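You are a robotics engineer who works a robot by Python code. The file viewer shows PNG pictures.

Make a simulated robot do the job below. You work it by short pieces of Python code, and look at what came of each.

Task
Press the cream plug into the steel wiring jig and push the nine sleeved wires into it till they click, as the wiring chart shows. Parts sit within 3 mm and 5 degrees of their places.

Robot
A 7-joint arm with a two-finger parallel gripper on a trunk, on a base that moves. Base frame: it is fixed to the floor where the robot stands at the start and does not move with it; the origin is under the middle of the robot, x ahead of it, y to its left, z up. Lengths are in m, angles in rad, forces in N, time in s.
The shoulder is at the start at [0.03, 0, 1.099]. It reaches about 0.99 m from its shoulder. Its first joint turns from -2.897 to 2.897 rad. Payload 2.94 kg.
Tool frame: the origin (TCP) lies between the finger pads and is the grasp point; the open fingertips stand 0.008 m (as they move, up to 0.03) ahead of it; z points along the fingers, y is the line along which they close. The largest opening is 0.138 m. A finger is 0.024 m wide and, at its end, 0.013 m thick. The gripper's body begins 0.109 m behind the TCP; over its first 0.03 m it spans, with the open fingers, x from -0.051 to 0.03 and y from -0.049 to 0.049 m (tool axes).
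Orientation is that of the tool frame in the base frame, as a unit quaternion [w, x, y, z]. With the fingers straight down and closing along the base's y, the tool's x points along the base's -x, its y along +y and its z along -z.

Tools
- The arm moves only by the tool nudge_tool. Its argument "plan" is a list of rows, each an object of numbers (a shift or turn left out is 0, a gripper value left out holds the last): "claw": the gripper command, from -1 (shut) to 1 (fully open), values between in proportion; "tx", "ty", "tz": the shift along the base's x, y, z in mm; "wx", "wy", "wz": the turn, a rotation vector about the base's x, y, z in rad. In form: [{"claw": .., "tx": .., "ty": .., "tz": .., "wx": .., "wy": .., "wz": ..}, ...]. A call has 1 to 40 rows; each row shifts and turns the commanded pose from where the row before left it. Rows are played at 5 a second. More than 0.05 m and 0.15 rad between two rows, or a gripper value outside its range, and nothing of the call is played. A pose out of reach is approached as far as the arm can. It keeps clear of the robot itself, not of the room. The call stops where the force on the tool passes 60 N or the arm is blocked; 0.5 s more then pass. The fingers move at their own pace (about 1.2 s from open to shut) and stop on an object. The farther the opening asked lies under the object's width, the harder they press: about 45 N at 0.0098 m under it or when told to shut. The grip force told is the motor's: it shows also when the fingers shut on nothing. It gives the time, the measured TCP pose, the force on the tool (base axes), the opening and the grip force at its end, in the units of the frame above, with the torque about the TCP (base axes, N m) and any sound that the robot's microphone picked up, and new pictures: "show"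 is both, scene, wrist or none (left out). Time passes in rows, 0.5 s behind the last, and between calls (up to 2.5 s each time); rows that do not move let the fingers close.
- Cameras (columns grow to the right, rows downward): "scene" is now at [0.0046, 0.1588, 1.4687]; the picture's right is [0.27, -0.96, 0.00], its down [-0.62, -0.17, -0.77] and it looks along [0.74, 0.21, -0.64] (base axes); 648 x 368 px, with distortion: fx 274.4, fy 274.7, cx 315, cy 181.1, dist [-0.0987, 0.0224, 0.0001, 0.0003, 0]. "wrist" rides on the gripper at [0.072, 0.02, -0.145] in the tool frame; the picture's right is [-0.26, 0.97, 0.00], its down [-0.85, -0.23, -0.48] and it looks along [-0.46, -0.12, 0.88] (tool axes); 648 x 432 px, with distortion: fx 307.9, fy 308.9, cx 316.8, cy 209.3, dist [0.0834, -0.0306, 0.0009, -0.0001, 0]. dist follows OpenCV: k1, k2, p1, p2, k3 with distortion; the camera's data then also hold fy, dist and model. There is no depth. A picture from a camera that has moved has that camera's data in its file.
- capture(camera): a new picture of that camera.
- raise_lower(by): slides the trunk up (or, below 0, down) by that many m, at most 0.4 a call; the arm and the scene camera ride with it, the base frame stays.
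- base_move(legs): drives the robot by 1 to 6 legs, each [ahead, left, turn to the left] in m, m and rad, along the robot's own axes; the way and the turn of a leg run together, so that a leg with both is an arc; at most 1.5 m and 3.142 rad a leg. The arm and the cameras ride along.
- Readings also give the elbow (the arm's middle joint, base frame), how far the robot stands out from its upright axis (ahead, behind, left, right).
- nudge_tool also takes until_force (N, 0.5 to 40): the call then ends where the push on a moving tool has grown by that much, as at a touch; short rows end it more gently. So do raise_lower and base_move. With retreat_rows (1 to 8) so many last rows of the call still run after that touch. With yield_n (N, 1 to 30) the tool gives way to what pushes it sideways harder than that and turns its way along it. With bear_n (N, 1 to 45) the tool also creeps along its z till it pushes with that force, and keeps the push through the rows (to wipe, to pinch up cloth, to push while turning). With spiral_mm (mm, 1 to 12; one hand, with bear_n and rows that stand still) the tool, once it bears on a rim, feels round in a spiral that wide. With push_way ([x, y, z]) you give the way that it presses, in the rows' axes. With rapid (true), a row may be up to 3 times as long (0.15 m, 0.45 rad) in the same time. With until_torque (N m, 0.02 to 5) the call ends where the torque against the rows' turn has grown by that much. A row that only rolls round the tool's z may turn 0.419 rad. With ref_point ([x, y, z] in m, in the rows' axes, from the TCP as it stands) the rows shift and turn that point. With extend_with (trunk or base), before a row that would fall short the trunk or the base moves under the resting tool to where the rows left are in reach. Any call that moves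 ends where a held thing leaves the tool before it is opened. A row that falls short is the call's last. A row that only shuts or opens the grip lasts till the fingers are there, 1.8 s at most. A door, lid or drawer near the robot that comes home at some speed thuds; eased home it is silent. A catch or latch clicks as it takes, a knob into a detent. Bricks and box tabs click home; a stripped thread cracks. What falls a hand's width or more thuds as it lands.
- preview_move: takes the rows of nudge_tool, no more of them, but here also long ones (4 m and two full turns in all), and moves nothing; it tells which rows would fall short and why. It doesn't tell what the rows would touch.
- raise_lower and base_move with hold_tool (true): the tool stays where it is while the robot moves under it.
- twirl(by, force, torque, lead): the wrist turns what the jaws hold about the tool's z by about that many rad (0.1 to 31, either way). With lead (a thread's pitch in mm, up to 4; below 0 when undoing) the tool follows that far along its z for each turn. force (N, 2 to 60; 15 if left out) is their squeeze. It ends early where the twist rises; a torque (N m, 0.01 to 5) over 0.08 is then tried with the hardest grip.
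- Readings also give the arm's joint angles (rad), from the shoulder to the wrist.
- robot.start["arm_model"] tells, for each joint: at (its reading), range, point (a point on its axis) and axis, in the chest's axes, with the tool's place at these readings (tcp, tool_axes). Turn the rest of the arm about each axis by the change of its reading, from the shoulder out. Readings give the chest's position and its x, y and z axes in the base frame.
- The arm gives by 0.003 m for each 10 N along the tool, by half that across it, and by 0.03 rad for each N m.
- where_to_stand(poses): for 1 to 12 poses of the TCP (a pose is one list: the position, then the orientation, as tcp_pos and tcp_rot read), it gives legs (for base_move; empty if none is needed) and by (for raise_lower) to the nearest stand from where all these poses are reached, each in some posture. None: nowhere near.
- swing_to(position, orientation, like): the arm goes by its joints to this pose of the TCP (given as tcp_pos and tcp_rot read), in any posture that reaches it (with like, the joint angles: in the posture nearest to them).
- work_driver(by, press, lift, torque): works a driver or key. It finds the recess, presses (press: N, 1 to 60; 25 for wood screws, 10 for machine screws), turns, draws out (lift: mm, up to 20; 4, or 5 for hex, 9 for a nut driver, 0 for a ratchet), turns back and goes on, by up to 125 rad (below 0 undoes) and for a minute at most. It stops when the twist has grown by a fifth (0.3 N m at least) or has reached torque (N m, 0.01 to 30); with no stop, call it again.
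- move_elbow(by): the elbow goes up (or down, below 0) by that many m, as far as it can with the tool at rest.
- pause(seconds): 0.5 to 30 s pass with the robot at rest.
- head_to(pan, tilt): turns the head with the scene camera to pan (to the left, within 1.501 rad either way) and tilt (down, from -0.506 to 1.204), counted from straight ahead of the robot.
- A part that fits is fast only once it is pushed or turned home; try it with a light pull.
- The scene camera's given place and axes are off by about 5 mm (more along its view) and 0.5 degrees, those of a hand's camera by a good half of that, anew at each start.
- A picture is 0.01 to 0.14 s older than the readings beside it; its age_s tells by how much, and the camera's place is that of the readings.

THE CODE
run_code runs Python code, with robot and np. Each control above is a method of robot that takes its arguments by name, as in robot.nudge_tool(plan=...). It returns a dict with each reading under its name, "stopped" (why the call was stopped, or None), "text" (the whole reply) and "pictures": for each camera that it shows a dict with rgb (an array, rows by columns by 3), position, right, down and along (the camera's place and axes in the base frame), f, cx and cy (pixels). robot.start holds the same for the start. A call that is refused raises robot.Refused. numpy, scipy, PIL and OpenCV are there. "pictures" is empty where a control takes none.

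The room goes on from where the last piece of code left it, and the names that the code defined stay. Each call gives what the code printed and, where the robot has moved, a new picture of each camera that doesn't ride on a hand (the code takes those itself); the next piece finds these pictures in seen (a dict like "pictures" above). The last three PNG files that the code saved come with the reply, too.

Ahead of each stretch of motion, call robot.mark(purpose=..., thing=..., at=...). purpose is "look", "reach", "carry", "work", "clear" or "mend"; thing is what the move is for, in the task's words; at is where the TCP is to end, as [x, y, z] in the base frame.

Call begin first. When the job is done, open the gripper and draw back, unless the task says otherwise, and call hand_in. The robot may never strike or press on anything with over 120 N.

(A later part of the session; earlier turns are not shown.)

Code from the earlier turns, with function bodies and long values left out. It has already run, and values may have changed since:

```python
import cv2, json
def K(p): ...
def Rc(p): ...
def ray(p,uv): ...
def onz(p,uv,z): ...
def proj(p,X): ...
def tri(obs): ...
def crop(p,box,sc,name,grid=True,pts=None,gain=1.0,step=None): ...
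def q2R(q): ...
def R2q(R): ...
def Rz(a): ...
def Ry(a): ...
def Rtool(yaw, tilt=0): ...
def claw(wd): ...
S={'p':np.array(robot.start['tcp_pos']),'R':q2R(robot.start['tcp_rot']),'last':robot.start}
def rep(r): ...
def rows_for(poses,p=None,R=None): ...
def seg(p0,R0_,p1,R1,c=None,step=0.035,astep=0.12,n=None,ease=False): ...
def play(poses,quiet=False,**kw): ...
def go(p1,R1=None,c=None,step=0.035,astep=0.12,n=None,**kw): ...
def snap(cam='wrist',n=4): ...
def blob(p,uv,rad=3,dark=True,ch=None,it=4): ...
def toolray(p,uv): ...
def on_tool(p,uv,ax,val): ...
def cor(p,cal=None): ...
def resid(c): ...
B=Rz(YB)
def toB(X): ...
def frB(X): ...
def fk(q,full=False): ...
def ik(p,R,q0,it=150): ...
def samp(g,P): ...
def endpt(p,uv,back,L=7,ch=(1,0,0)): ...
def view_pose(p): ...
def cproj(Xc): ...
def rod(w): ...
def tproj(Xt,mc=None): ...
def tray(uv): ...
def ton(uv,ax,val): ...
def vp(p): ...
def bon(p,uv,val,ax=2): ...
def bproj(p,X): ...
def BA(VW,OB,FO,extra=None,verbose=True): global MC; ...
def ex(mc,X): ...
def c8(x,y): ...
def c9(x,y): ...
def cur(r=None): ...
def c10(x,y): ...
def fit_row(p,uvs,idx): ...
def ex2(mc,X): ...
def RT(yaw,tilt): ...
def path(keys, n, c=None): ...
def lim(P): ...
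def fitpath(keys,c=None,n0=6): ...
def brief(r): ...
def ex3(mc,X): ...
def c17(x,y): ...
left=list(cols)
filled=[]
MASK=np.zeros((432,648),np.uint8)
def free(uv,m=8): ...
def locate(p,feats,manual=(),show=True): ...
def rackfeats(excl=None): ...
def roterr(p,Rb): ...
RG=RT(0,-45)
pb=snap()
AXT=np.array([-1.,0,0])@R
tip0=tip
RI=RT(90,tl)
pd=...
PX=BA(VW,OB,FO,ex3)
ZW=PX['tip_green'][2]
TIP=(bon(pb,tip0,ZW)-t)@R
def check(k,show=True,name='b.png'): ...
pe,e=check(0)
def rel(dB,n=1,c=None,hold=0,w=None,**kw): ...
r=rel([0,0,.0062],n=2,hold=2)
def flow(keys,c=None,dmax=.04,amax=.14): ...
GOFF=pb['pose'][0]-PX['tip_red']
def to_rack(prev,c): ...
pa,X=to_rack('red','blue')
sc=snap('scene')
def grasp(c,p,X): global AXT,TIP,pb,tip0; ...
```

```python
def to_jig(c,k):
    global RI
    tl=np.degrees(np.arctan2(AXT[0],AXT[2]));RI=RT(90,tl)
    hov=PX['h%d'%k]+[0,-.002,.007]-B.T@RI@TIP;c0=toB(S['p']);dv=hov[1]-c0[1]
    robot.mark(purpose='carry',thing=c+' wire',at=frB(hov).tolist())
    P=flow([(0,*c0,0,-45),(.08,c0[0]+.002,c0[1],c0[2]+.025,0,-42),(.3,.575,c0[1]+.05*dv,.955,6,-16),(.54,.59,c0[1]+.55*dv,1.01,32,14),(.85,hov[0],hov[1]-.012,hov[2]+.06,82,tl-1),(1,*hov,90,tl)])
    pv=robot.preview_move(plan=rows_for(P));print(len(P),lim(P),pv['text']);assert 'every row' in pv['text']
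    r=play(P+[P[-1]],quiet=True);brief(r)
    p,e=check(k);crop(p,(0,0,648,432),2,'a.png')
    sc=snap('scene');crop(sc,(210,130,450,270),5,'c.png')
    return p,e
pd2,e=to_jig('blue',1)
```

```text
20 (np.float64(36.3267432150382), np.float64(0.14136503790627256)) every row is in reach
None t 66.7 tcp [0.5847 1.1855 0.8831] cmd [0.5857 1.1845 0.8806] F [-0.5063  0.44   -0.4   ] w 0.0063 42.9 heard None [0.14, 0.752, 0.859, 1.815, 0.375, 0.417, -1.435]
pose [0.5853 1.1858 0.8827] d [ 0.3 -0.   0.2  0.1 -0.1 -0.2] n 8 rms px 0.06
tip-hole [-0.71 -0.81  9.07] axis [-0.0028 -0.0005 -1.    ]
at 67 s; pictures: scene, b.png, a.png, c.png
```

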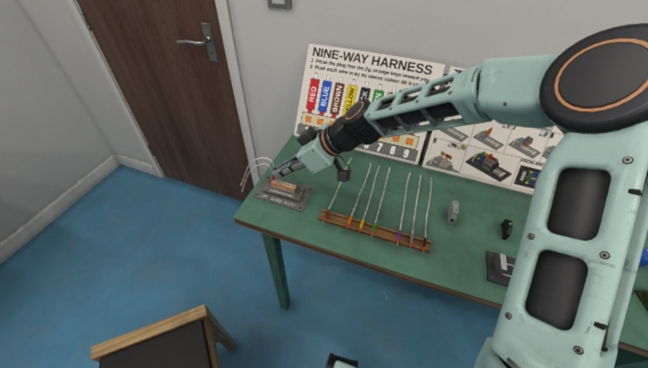

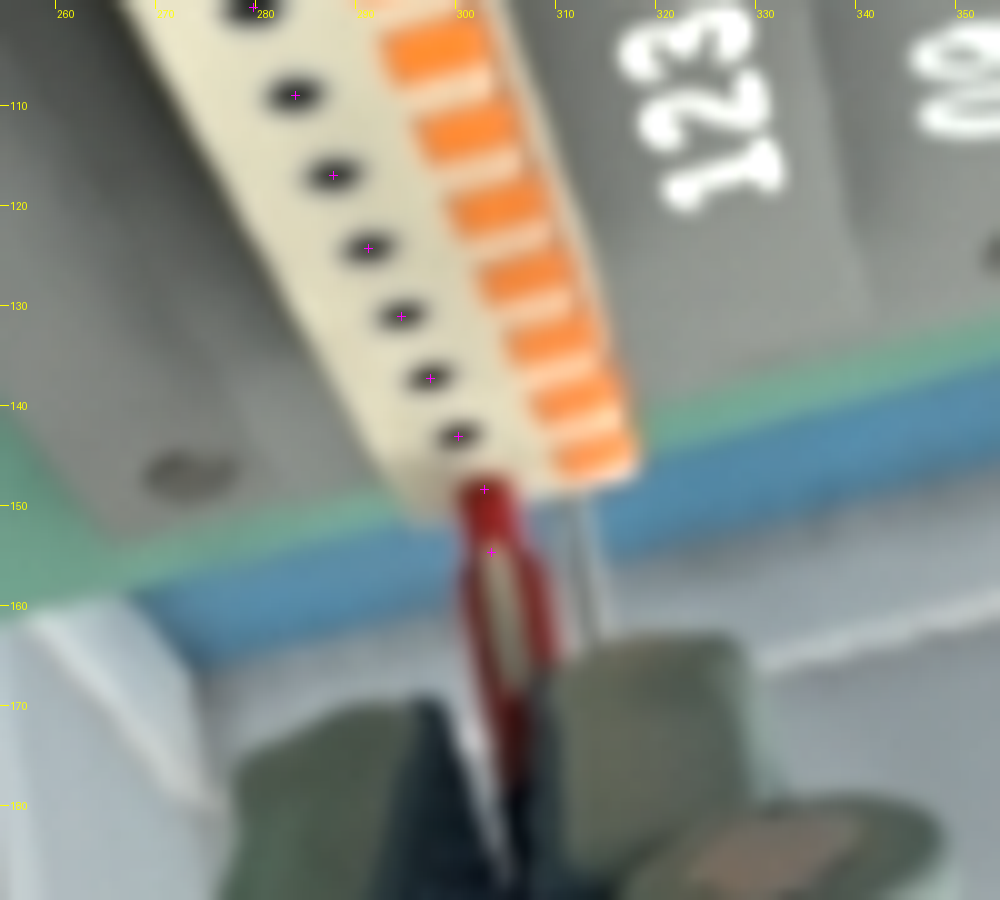

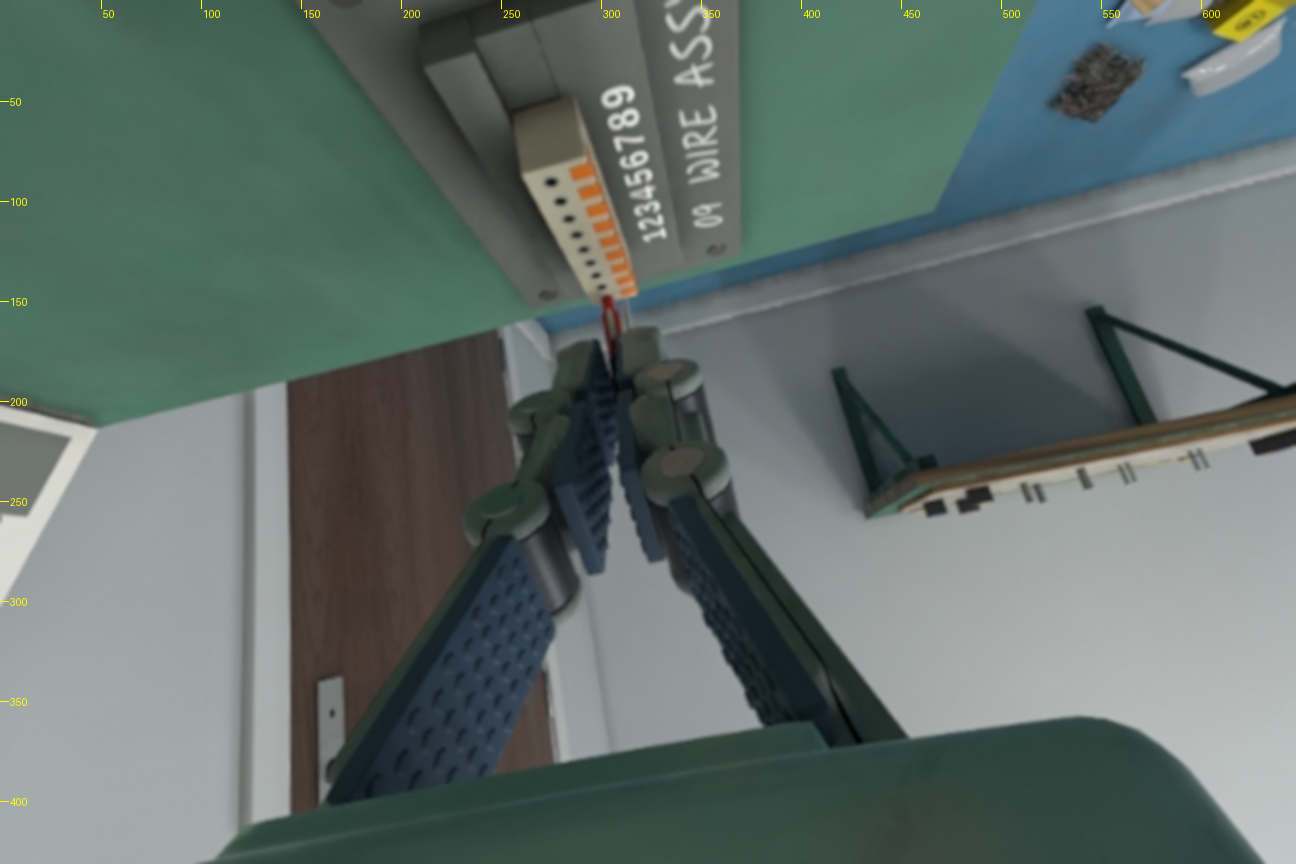

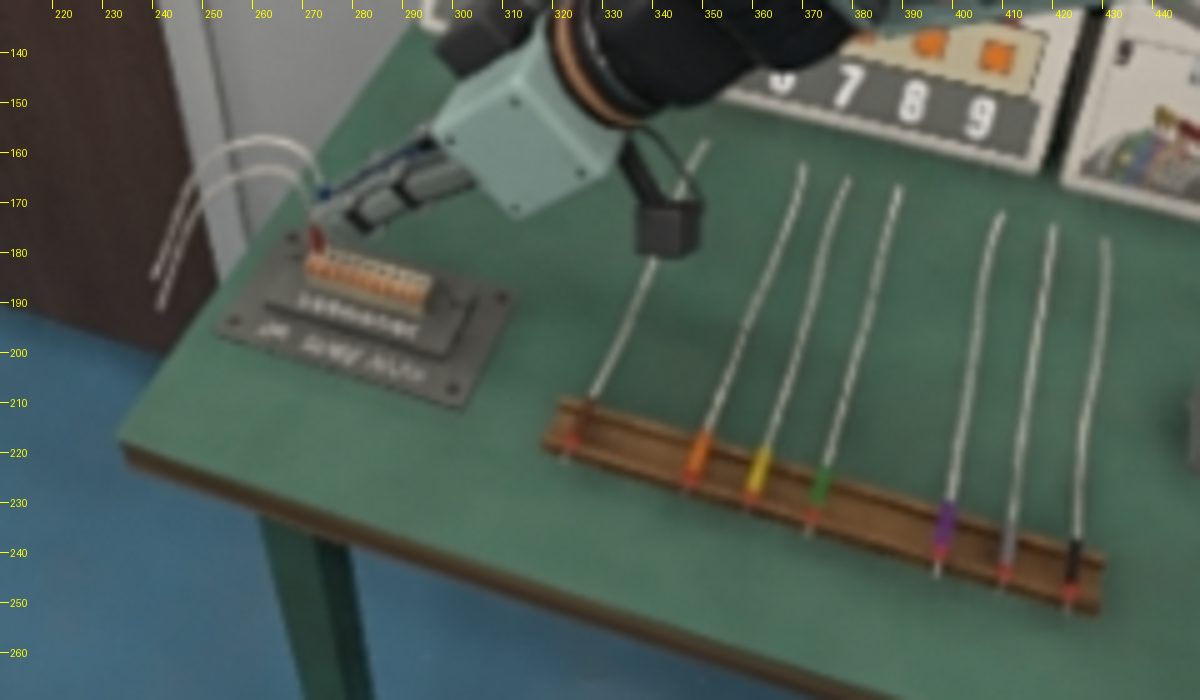

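```python
def insert(c,k,e):
    robot.mark(purpose='work',thing=c+' wire',at=(S['p']+frB(-e+[0,0,-.0114])).tolist())
    r=rel([-e[0]*.9,-e[1]*.9,.003-e[2]],n=2,hold=1);p,e=check(k,name='a.png')
    if np.hypot(e[0],e[1])>.0007 and e[2]>.0005:
        r=rel([-e[0]*.8,-e[1]*.8,min(0,.0015-e[2])],hold=1);p,e=check(k,name='a.png')
    assert np.hypot(e[0],e[1])<.0008
    p0=S['p']+frB([-e[0]*.7,-e[1]*.7,0]);dz=e[2]+.0035
    r=play([(p0-[0,0,dz*a],S['R']) for a in(.1,.4,.7,1)],quiet=True,until_force=4);brief(r)
    p,e=check(k,name='b.png')
    assert e[2]<-.002,'not in'
    r=rel([0,0,-(.0114+e[2])-.0052],n=6,until_force=16);brief(r);heard=r.get('heard')
    p,e=check(k,name='c.png')
    assert heard,'no click'
    fz=r['force'][2]
    r=rel([0,0,(max(fz,0)+3)*.00063],n=2,hold=2);brief(r)
    p,e2=check(k,name='c.png');print('rise under pull',(e2[2]-e[2])*1000)
    filled.append(c)
insert('blue',1,e)
```

```text
pose [0.5868 1.1863 0.8766] d [-1.2  0.2  0.2  0.1  0.1 -0.2] n 8 rms px 0.05
tip-hole [ 0.84 -0.22  3.  ] axis [-0.0012  0.0002 -1.    ]
pose [0.5868 1.1868 0.8749] d [-0.2 -0.5  0.   0.3  0.  -0. ] n 8 rms px 0.08
tip-hole [0.87 0.29 1.36] axis [-0.0018  0.0006 -1.    ]
Traceback (most recent call last):
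  File "code48", line 19, in <module>
    insert('blue',1,e)
    ~~~~~~^^^^^^^^^^^^
  File "code48", line 7, in insert
    assert np.hypot(e[0],e[1])<.0008
           ^^^^^^^^^^^^^^^^^^^^^^^^^
AssertionError
at 69 s; pictures: scene, a.png
```

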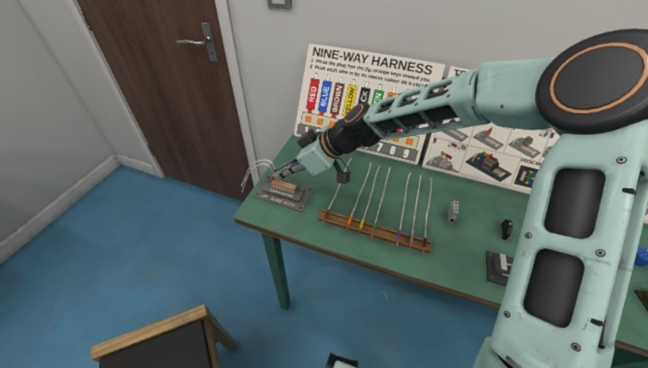

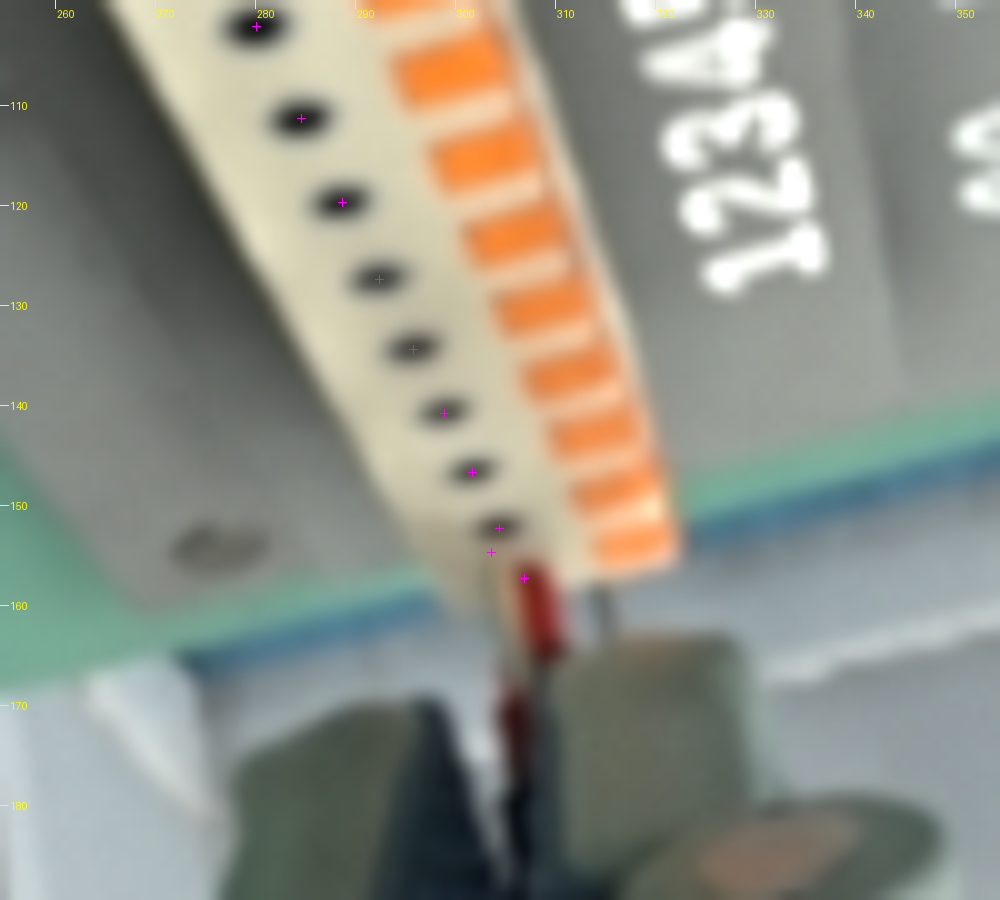

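```python
brief(S['last'])
r=rel([-.0008,-.0002,0],hold=1);brief(r);p,e=check(1,name='a.png')
def push(c,k,e):
    assert np.hypot(e[0],e[1])<.0008
    p0=S['p']+frB([-e[0]*.7,-e[1]*.7,0]);dz=e[2]+.0035
    r=play([(p0-[0,0,dz*a],S['R']) for a in(.1,.4,.7,1)],quiet=True,until_force=4);brief(r)
    p,e=check(k,name='b.png')
    assert e[2]<-.002,'not in'
    r=rel([0,0,-(.0114+e[2])-.0052],n=6,until_force=16);brief(r);heard=r.get('heard')
    p,e=check(k,name='c.png')
    assert heard,'no click'
    fz=r['force'][2]
    r=rel([0,0,(max(fz,0)+3)*.00063],n=2,hold=2);brief(r)
    p,e2=check(k,name='c.png');print('rise under pull',(e2[2]-e[2])*1000)
    filled.append(c)
push('blue',1,e)
```

```text
None t 68.7 tcp [0.5868 1.1859 0.8742] cmd [0.5857 1.1854 0.873 ] F [-0.5385 -0.006   0.1   ] w 0.0063 44.0 heard None [0.134, 0.768, 0.853, 1.812, 0.37, 0.405, -1.44]
None t 69.2 tcp [0.5859 1.1845 0.8746] cmd [0.5849 1.1852 0.873 ] F [-0.3054  0.7394  0.6   ] w 0.0063 43.7 heard None [0.136, 0.766, 0.855, 1.817, 0.37, 0.403, -1.442]
pose [0.5857 1.1858 0.875 ] d [-0.5  0.2  0.1 -0.   0.1 -0. ] n 8 rms px 0.05
tip-hole [-0.26 -0.71  1.36] axis [-0.0018 -0.0003 -1.    ]
None t 70.3 tcp [0.5852 1.1854 0.8709] cmd [0.5851 1.1857 0.8682] F [0.3416 1.0066 1.9   ] w 0.0063 43.5 heard None [0.138, 0.777, 0.859, 1.82, 0.37, 0.387, -1.449]
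pose [0.5857 1.1867 0.8711] d [ 0.2 -0.2 -0.1  0.2 -0.  -0.3] n 7 rms px 0.07
tip-hole [-0.04  0.25 -2.39] axis [ 0.0008  0.0027 -1.    ]
None t 72.7 tcp [0.5861 1.1856 0.8609] cmd [0.5851 1.1857 0.854 ] F [ 3.0822  1.7058 14.4   ] w 0.0063 42.9 heard snap [0.147, 0.808, 0.867, 1.826, 0.365, 0.361, -1.47]
pose [0.5858 1.1869 0.8616] d [-0.2  0.1  0.4  0.1  0.  -0.1] n 5 rms px 0.05
tip-hole [  0.14   0.92 -11.65] axis [ 0.0038  0.0147 -0.9999]
None t 73.7 tcp [0.5864 1.1861 0.8624] cmd [0.5851 1.1857 0.8649] F [ 1.5874  3.3605 -6.32  ] w 0.0063 43.1 heard None [0.131, 0.791, 0.85, 1.819, 0.36, 0.384, -1.447]
pose [0.586  1.1872 0.8627] d [-0.5  0.4 -0.4 -0.4  0.1 -0.2] n 7 rms px 0.09
tip-hole [ -0.     0.55 -10.96] axis [-0.004  -0.0021 -1.    ]
rise under pull 0.6893376976604415
at 74 s; pictures: scene, a.png, b.png, c.png
```

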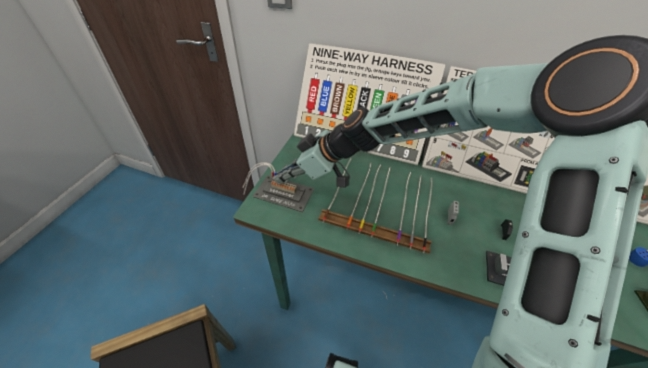

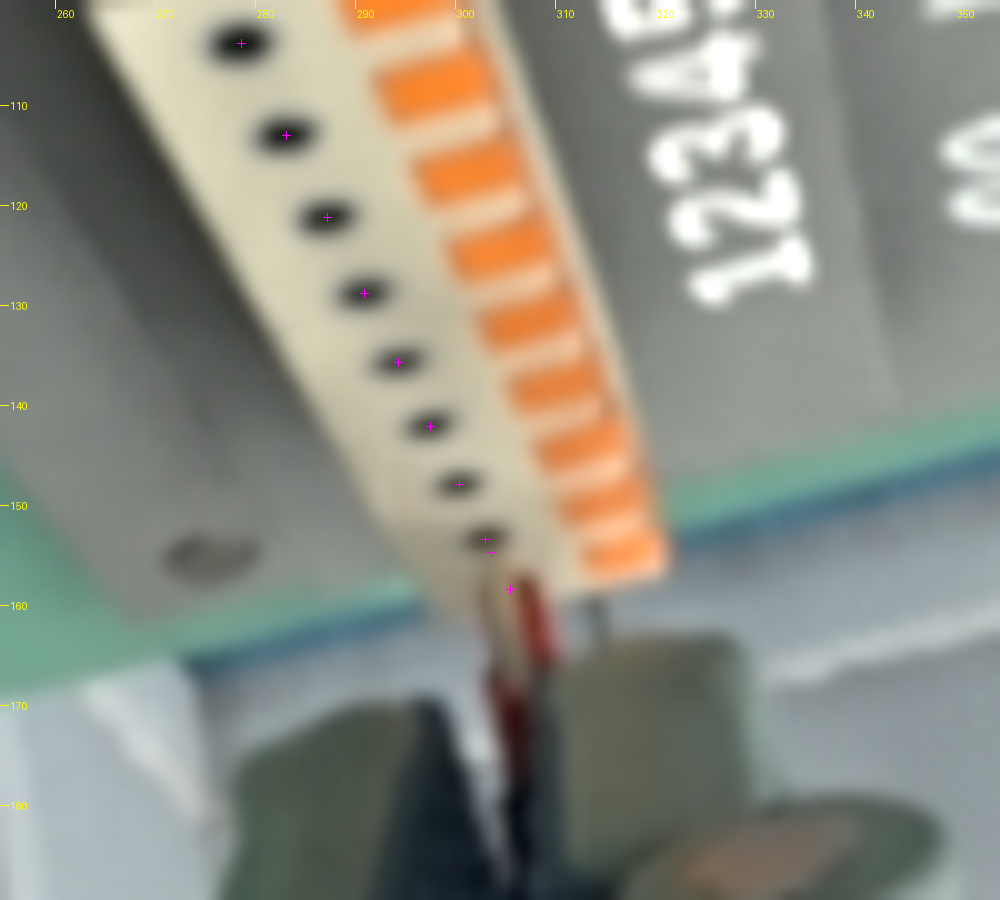

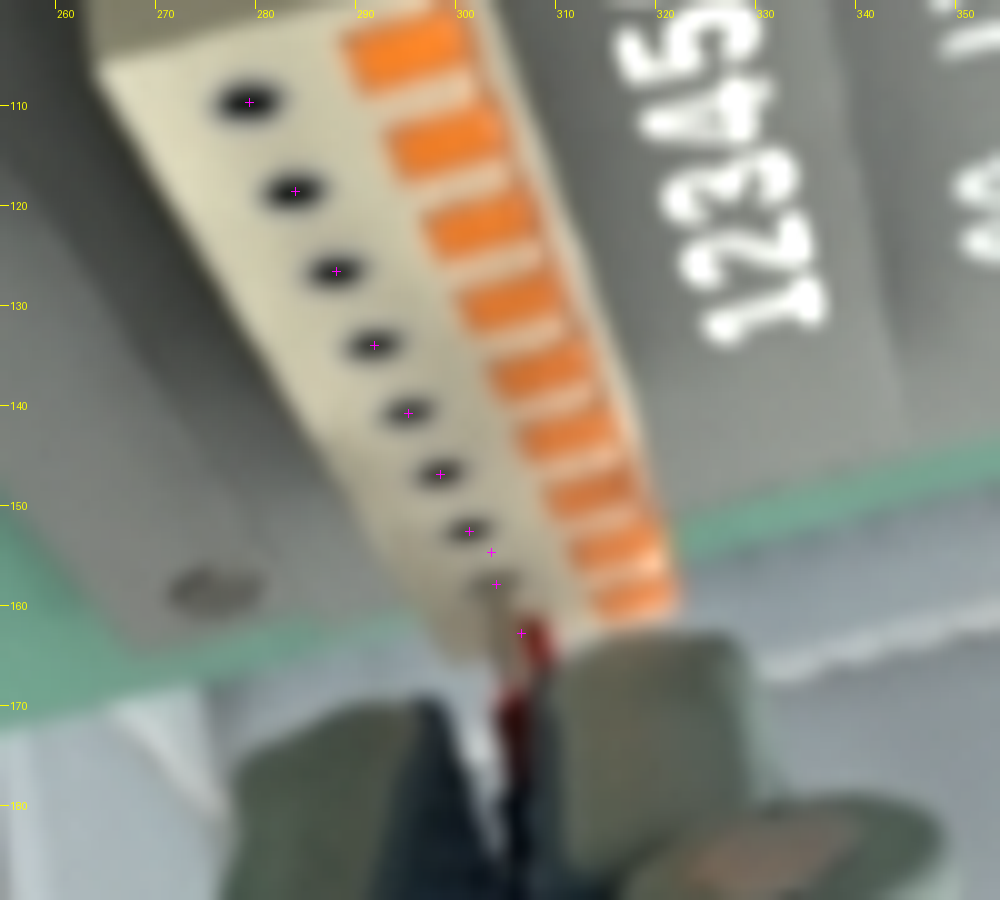

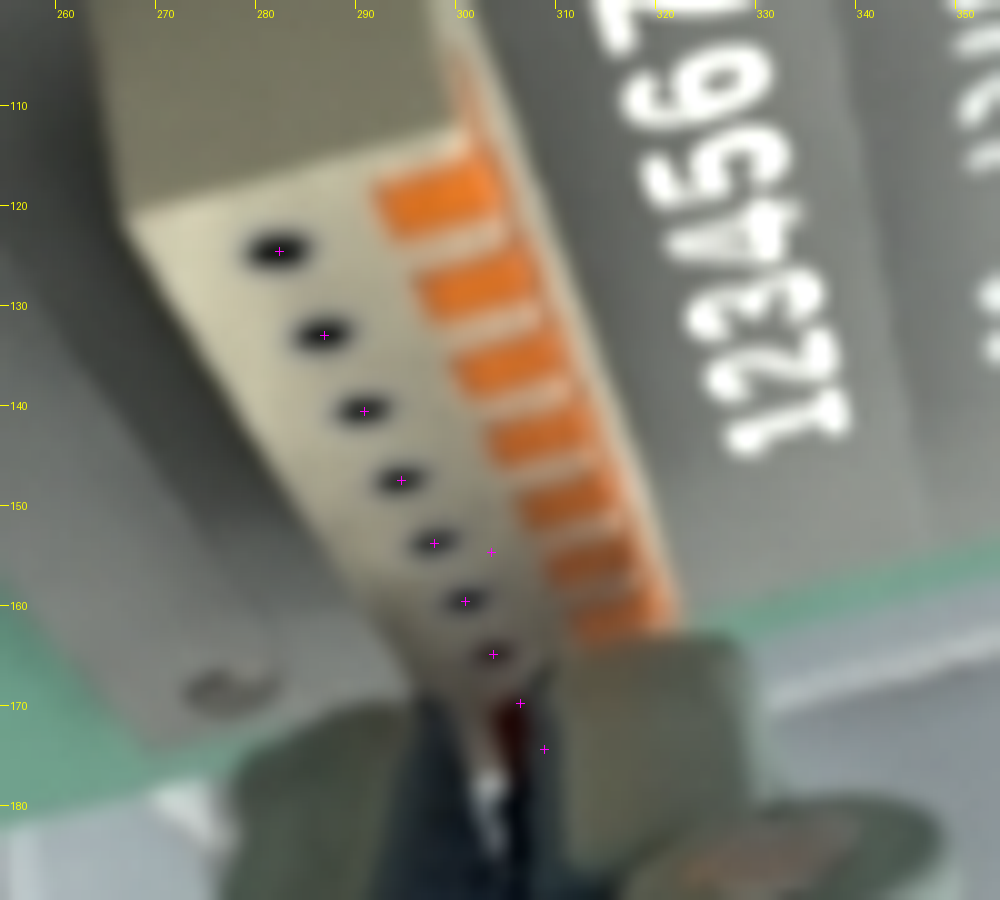

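```python
pa,X=to_rack('blue','brown')
sc=snap('scene');crop(sc,(210,130,450,270),5,'c.png')
assert np.linalg.norm(X-PX['tip_brown'])<.0012
grasp('brown',pa,X)
```

```text
18 (np.float64(11.645093328530956), np.float64(0.13928770831128756)) every row is in reach
None t 80.3 tcp [0.5565 1.0501 0.8533] cmd [0.5566 1.0488 0.8532] F [ 1.2618  0.0884 -0.3   ] w 0.0179 0.2 heard None [-0.431, 1.047, 0.04, 0.981, 0.307, 1.824, 0.435]
pose [0.5566 1.0501 0.8537] d [-0.4  0.   0.5 -0.1  0.1 -0.2] n 12 rms px 0.1
[ 0.0077  0.0003 -0.0018]
tip now [0.5141 1.0487 0.8125] was [0.5137 1.0488 0.8125]
pose [0.5558 1.0479 0.8355] d [ 0.2  0.6 -0.4  0.9 -0.1  0.1] n 10 rms px 0.14
to go [-0.3953  1.0308 -0.3313] moved [-0.5527  0.1919  0.    ]
None t 82.4 tcp [0.556  1.0481 0.8359] cmd [0.556  1.0482 0.8351] F [ 0.7836 -0.3255 -0.1   ] w 0.006 43.8 heard None [-0.431, 1.066, 0.04, 0.997, 0.302, 1.791, 0.421]
pose [0.5556 1.0486 0.8356] d [ 0.1  0.6 -0.6  0.4 -0.  -0. ] n 10 rms px 0.13
tip [303.5181 154.415 ] [0.5135 1.0489 0.8125] tool [0.0134 0.0001 0.0461] by y [0.0142 0.0004 0.0433] axis [ 0.7063 -0.0011  0.7079] height over wire 0.02311381162895554
at 82 s; pictures: scene, c.png, a.png, b.png
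```

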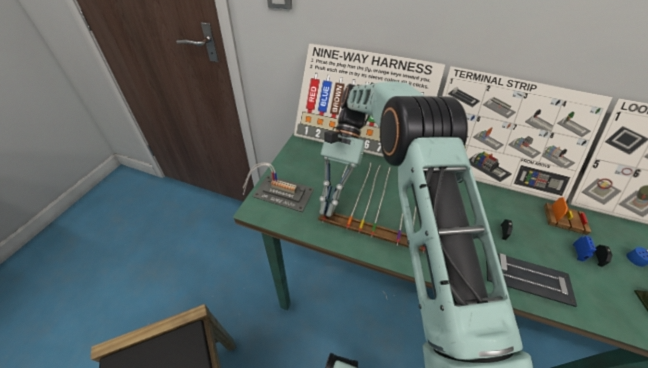

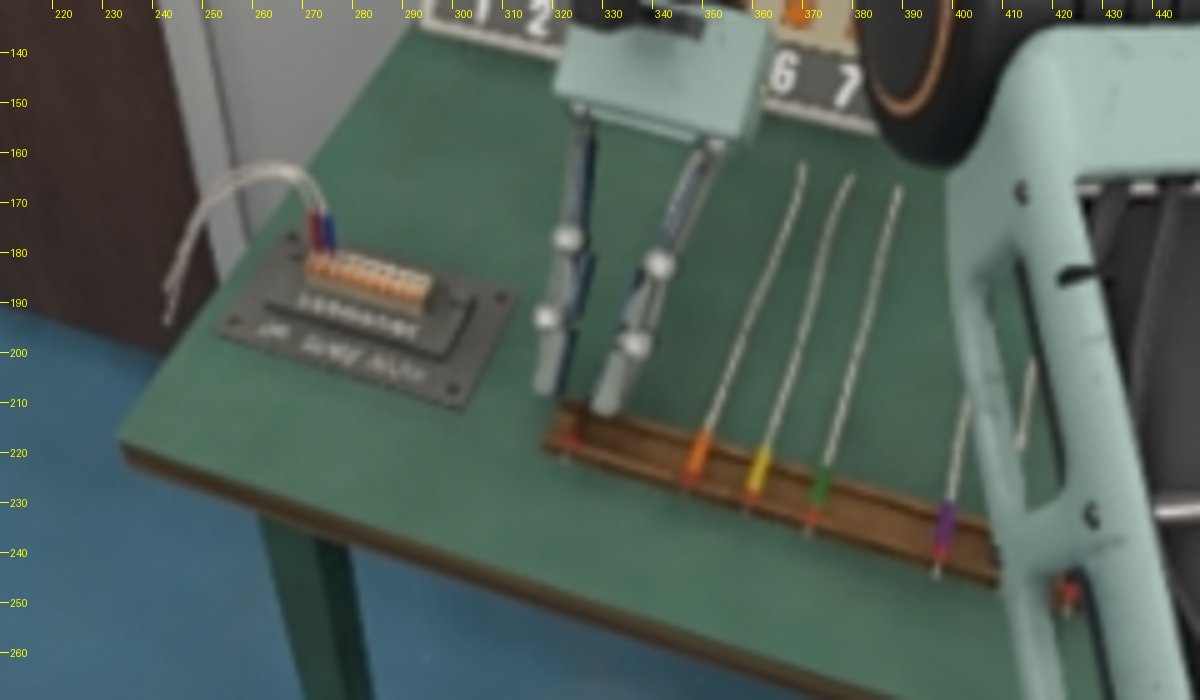

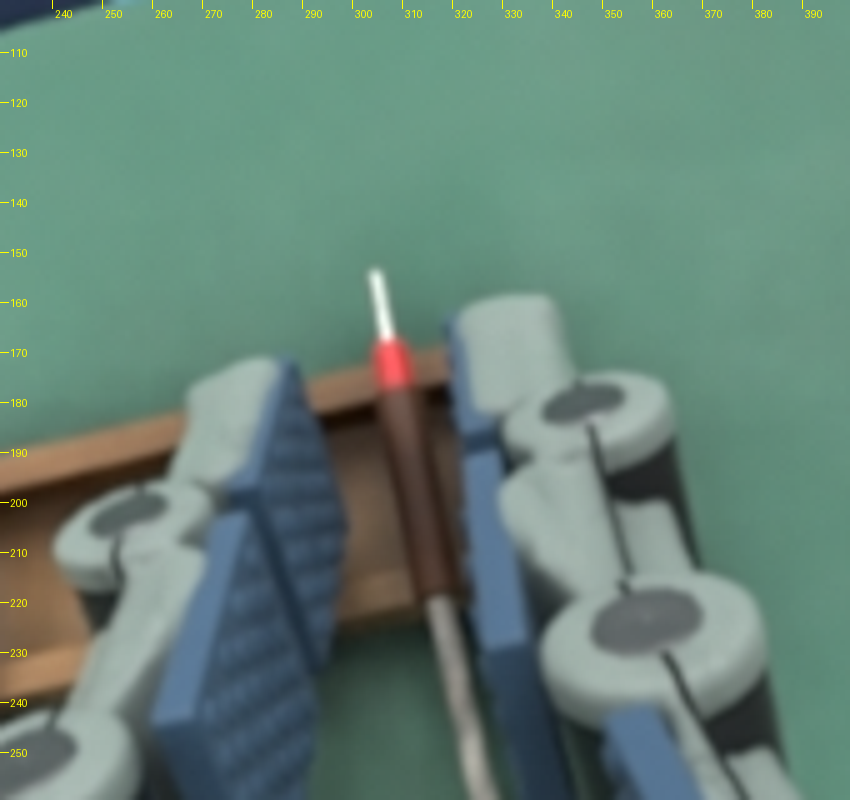

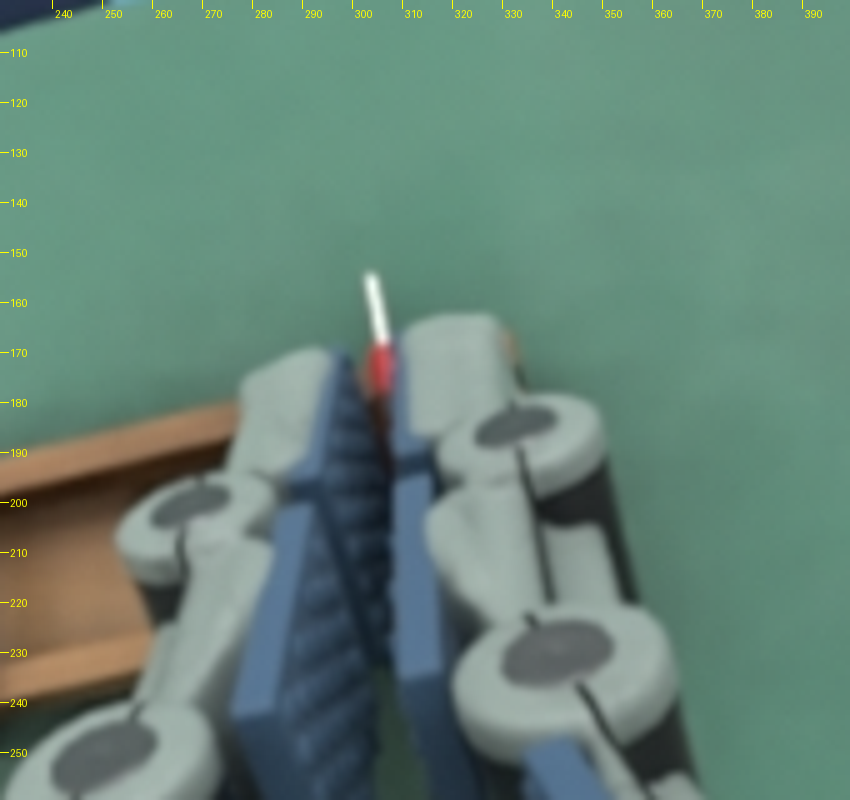

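```python
pd3,e=to_jig('brown',2)
```

```text
20 (np.float64(37.17228166154459), np.float64(0.1414042745749459)) every row is in reach
None t 86.8 tcp [0.5857 1.1778 0.881 ] cmd [0.5857 1.177  0.8808] F [ 1.1212 -0.6189  0.5   ] w 0.006 43.7 heard None [-0.002, 0.654, 0.628, 1.826, 0.737, 0.496, -1.73]
pose [0.5856 1.1785 0.8812] d [-0.   0.1 -0.2 -0.2  0.  -0.2] n 7 rms px 0.11
tip-hole [-0.45 -0.55  7.34] axis [-0.0023 -0.0018 -1.    ]
at 87 s; pictures: scene, b.png, a.png, c.png
```

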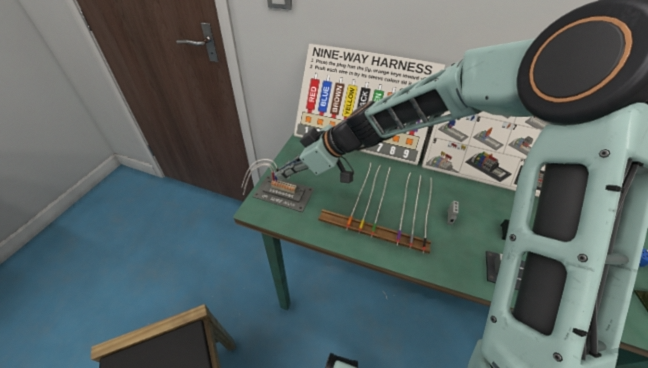

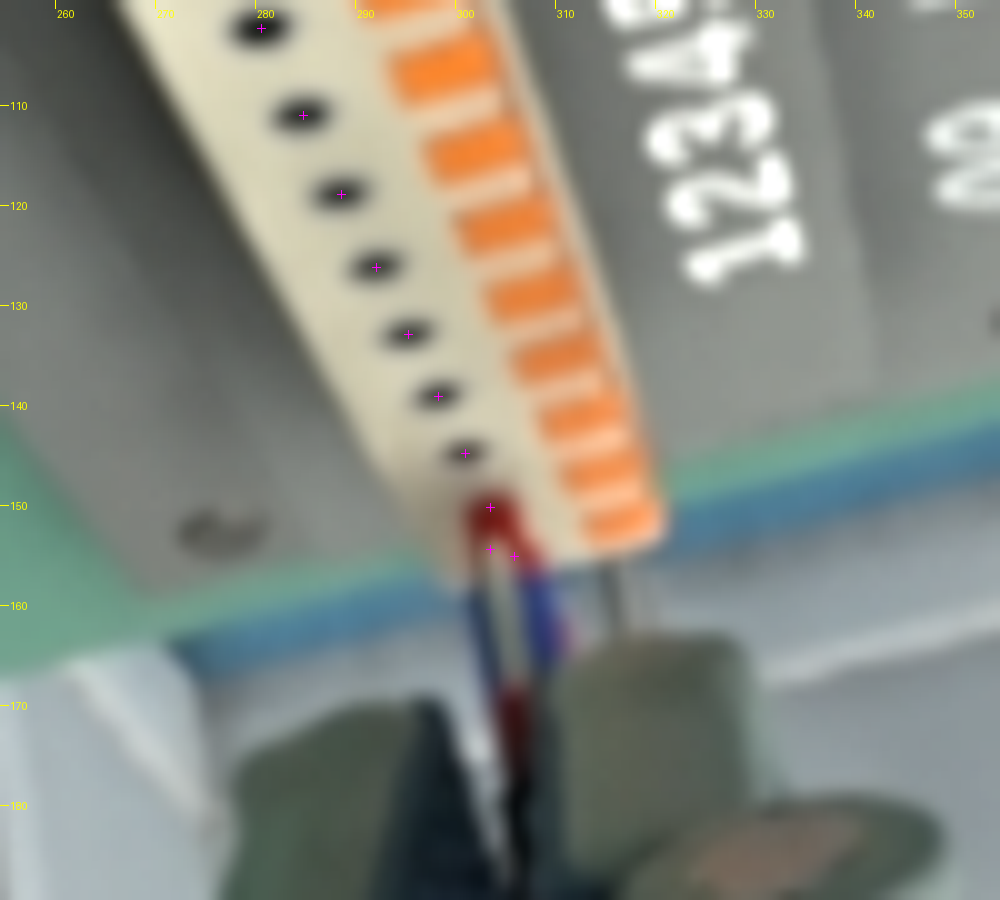

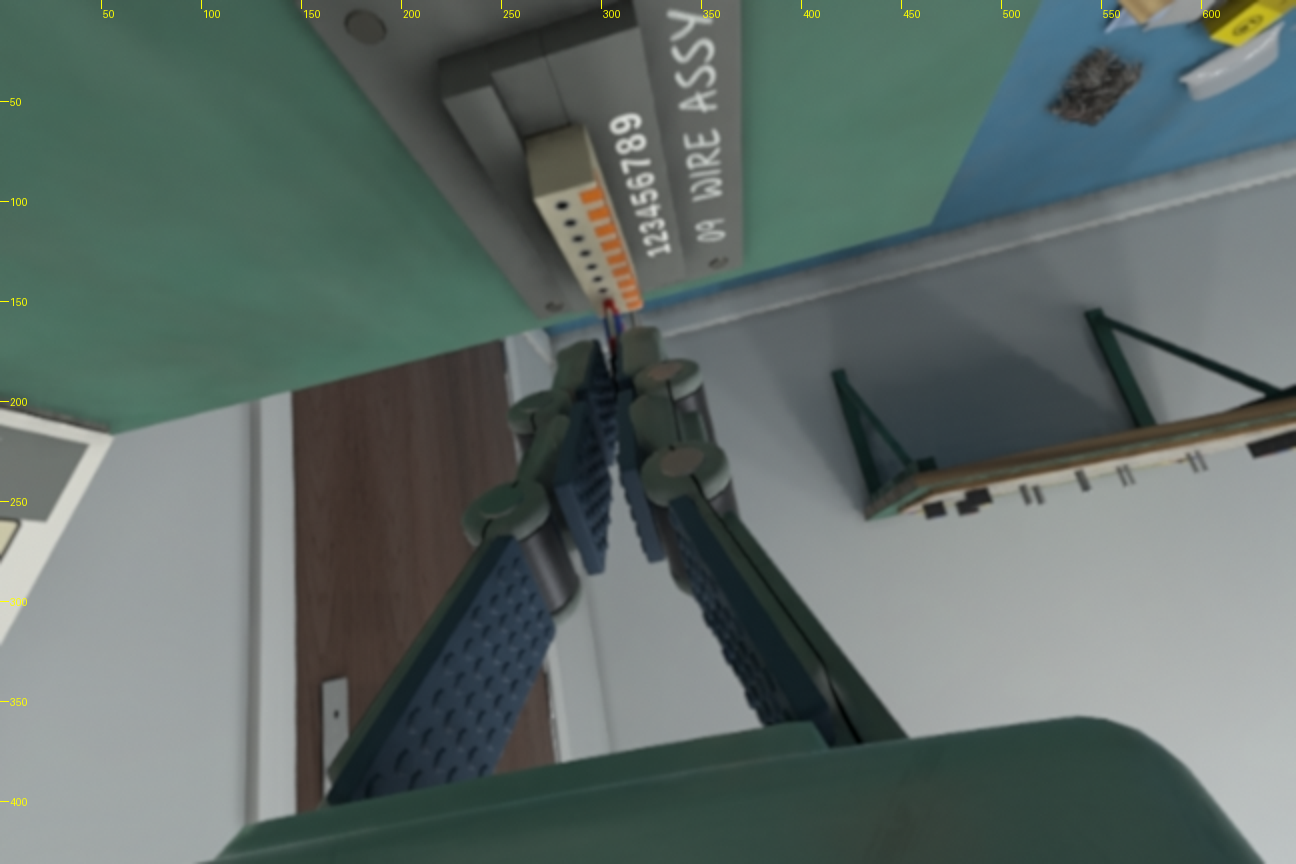

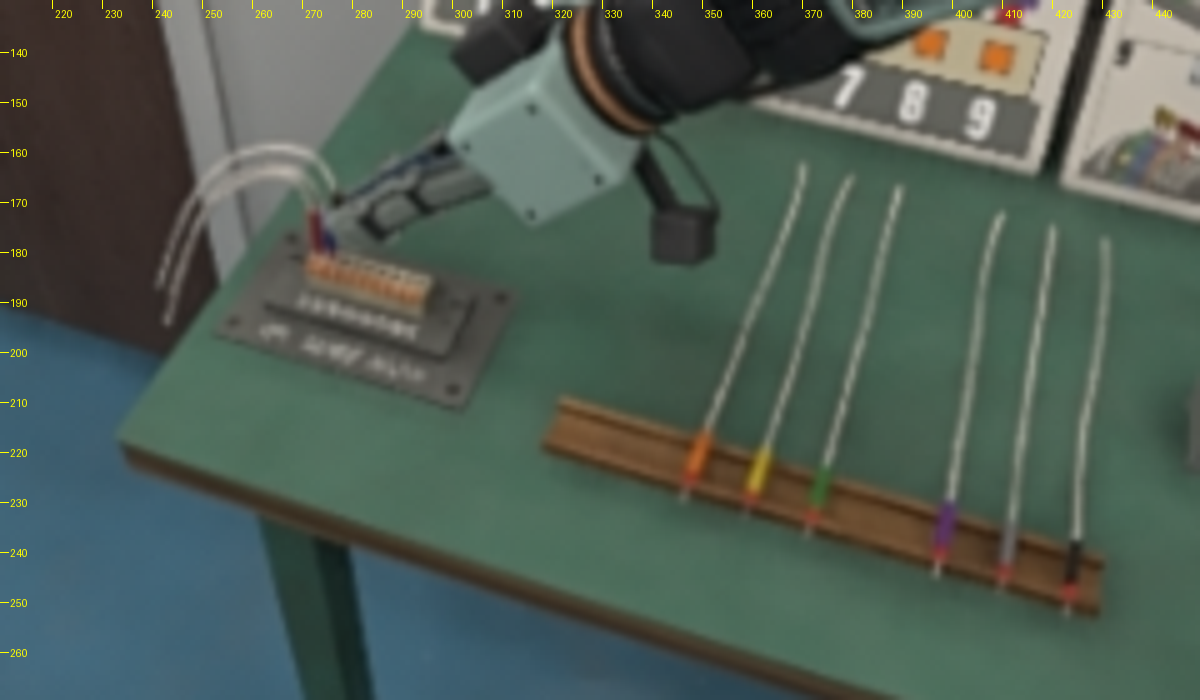

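```python
from scipy.optimize import minimize
PATCH={}
def gray(p): return np.asarray(p['rgb']).mean(2).astype(np.float32)
def mkpatch(name,p,X,ru,rv):
    U,V=np.meshgrid(np.linspace(-ru,ru,36),np.linspace(-rv,rv,36));G=np.c_[U.ravel(),V.ravel(),0*U.ravel()]+X
    t=samp(gray(p),bproj(p,G).reshape(36,36,2));t=(t-t.mean())/t.std();PATCH[name]=(G,t);PX[name]=np.array(X,float)
def match(p,name,g=None):
    G,t=PATCH[name];g=gray(p) if g is None else g;uv=bproj(p,G).reshape(36,36,2)
    if uv[...,1].min()<4 or MASK[np.clip(uv[...,1].astype(int),0,431),np.clip(uv[...,0].astype(int),0,647)].any(): return None
    def f(s):
        a=samp(g,uv+s);return -((a-a.mean())/a.std()*t).mean()
    s0=min([np.array([a,b],float) for a in range(-4,5) for b in range(-4,5)],key=f)
    so=minimize(f,s0,method='Nelder-Mead',options=dict(initial_simplex=[s0,s0+[.5,0],s0+[0,.5]],xatol=.02,fatol=1e-6))
    return (bproj(p,PX[name])[0]+so.x,-so.fun)
zp=PX['j_0'][2];zb=PX['j_b1'][2];print(zp,zb,PX['j_s4'])
for i,v in enumerate((1.225,1.195,1.165)): mkpatch('pt%d'%i,pd3,np.array([.546,v,zp]),.008,.014)
for i,v in enumerate((1.207,1.186,1.164)): mkpatch('pn%d'%i,pd3,np.array([.5655,v,zb]),.006,.013)
mkpatch('ps4',pd3,PX['j_s4'],.006,.006)
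for q in(pd,pe,pd2):
    print([(n,np.round(m[0]-bproj(q,PX[n])[0],2),round(float(m[1]),2)) for n in PATCH for m in[match(q,n)] if m])
def check(k,show=True,name='b.png'):
    p=snap();p['pose']=view_pose(p);g=gray(p)
    man=[(n,m[0],.2) for n in PATCH for m in[match(p,n,g)] if m and m[1]>.85]
    if len(man)>=3:
        locate(p,[],man,False);t,R=p['pose'];k0=k if (t+R@TIP-PX['h%d'%k])[2]>.0025 else k+1
    else: k0=k
    locate(p,['h%d'%i for i in range(k0,9)],man);t,R=p['pose'];e=t+R@TIP-PX['h%d'%k]
    print('  tip-hole',np.round(e*1000,2),'axis',R@AXT)
    if show: crop(p,(255,100,355,190),10,name,gain=1.4,pts=np.r_[bproj(p,[PX['h%d'%i] for i in range(9)]),tproj(TIP)])
    return p,e
def push(c,k,e):
    assert np.hypot(e[0],e[1])<.001
    p0=S['p']+frB([-e[0]*.8,-e[1]*.6,0]);dz=e[2]+.004
    r=play([(p0-[0,0,dz*a],S['R']) for a in(.1,.4,.7,1)],quiet=True,until_force=4);brief(r)
    p,e=check(k,name='b.png')
    assert e[2]<-.002,'not in'
    r=rel([0,0,-(.0114+e[2])-.0042],n=4,until_force=16);brief(r);heard=r.get('heard')
    p,e=check(k,name='c.png')
    assert heard,'no click'
    fz=r['force'][2]
    r=rel([0,0,(max(fz,0)+3)*.00055],n=2,hold=1);brief(r)
    p,e2=check(k,name='c.png');print('rise under pull',(e2[2]-e[2])*1000)
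    filled.append(c)
def insert(c,k,e):
    robot.mark(purpose='work',thing=c+' wire',at=(S['p']+frB(-e+[0,0,-.0114])).tolist())
    r=rel([-e[0]-.0005,-e[1]*.9,.003-e[2]],n=2,hold=1);p,e=check(k,name='a.png')
    if np.hypot(e[0],e[1])>.001:
        r=rel([-e[0]*.9,-e[1]*.8,min(0,.002-e[2])],hold=1);p,e=check(k,name='a.png')
    push(c,k,e)
p,e=check(2)
insert('brown',2,e)
```

```text
0.804413175246415 0.8136462974474885 [0.6136 1.1209 0.8045]
[('pt0', array([-0.02,  0.13]), 0.99), ('pt1', array([ 0.07, -0.04]), 0.99), ('pn0', array([0.08, 0.1 ]), 0.99), ('pn1', array([ 0.08, -0.04]), 0.98), ('pn2', array([ 0.07, -0.12]), 0.99)]
[('pt0', array([-0.11,  0.09]), 0.99), ('pt1', array([ 0.04, -0.03]), 0.99), ('pn0', array([-0.02,  0.07]), 0.99), ('pn1', array([ 0.05, -0.04]), 0.99), ('pn2', array([ 0.08, -0.08]), 0.99)]
[('pt0', array([-0.07,  0.01]), 0.99), ('pt1', array([ 0.03, -0.05]), 1.0), ('pt2', array([ 0.04, -0.12]), 1.0), ('pn0', array([0.05, 0.03]), 0.99), ('pn1', array([ 0.07, -0.03]), 0.99), ('pn2', array([ 0.04, -0.04]), 1.0)]
pose [0.5855 1.1785 0.8812] d [-0.1  0.1 -0.2 -0.3  0.  -0.2] n 13 rms px 0.08
  tip-hole [-0.52 -0.57  7.36] axis [-0.0023 -0.0019 -1.    ]
pose [0.5855 1.1785 0.8774] d [-0.1 -0.4 -0.2 -0.5 -0.1  0.1] n 13 rms px 0.05
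  tip-hole [-0.54 -0.52  3.6 ] axis [-0.002 -0.001 -1.   ]
None t 89.4 tcp [0.5859 1.1783 0.8716] cmd [0.5862 1.1778 0.8688] F [-1.306   0.5425  2.2   ] w 0.006 44.1 heard None [0.003, 0.679, 0.634, 1.827, 0.738, 0.476, -1.747]
pose [0.5865 1.1784 0.8712] d [-0.  -0.2  0.1 -0.1  0.  -0.1] n 13 rms px 0.06
  tip-hole [ 0.51 -0.57 -2.54] axis [-0.0027  0.0004 -1.    ]
None t 91.9 tcp [0.5867 1.1775 0.8614] cmd [0.5862 1.1778 0.8557] F [-2.4211  0.6229 11.1   ] w 0.006 43.6 heard snap [0.016, 0.709, 0.648, 1.827, 0.742, 0.461, -1.775]
pose [0.5866 1.1782 0.8624] d [-0.6 -0.2 -0.4 -0.4  0.6 -0. ] n 12 rms px 0.1
  tip-hole [  0.48  -0.4  -11.17] axis [-0.0019  0.0085 -1.    ]
None t 92.7 tcp [0.5867 1.178  0.8618] cmd [0.5862 1.1778 0.8635] F [-1.7521  0.5747 -2.7   ] w 0.006 43.4 heard None [0.0, 0.696, 0.632, 1.826, 0.73, 0.469, -1.749]
pose [0.5866 1.1786 0.8629] d [-0.3  0.2  0.6 -0.4  0.2 -0. ] n 12 rms px 0.07
  tip-hole [  0.43  -0.59 -10.99] axis [-0.0057 -0.0044 -1.    ]
rise under pull 0.176259539382273
at 93 s; pictures: scene, a.png, b.png, c.png
```

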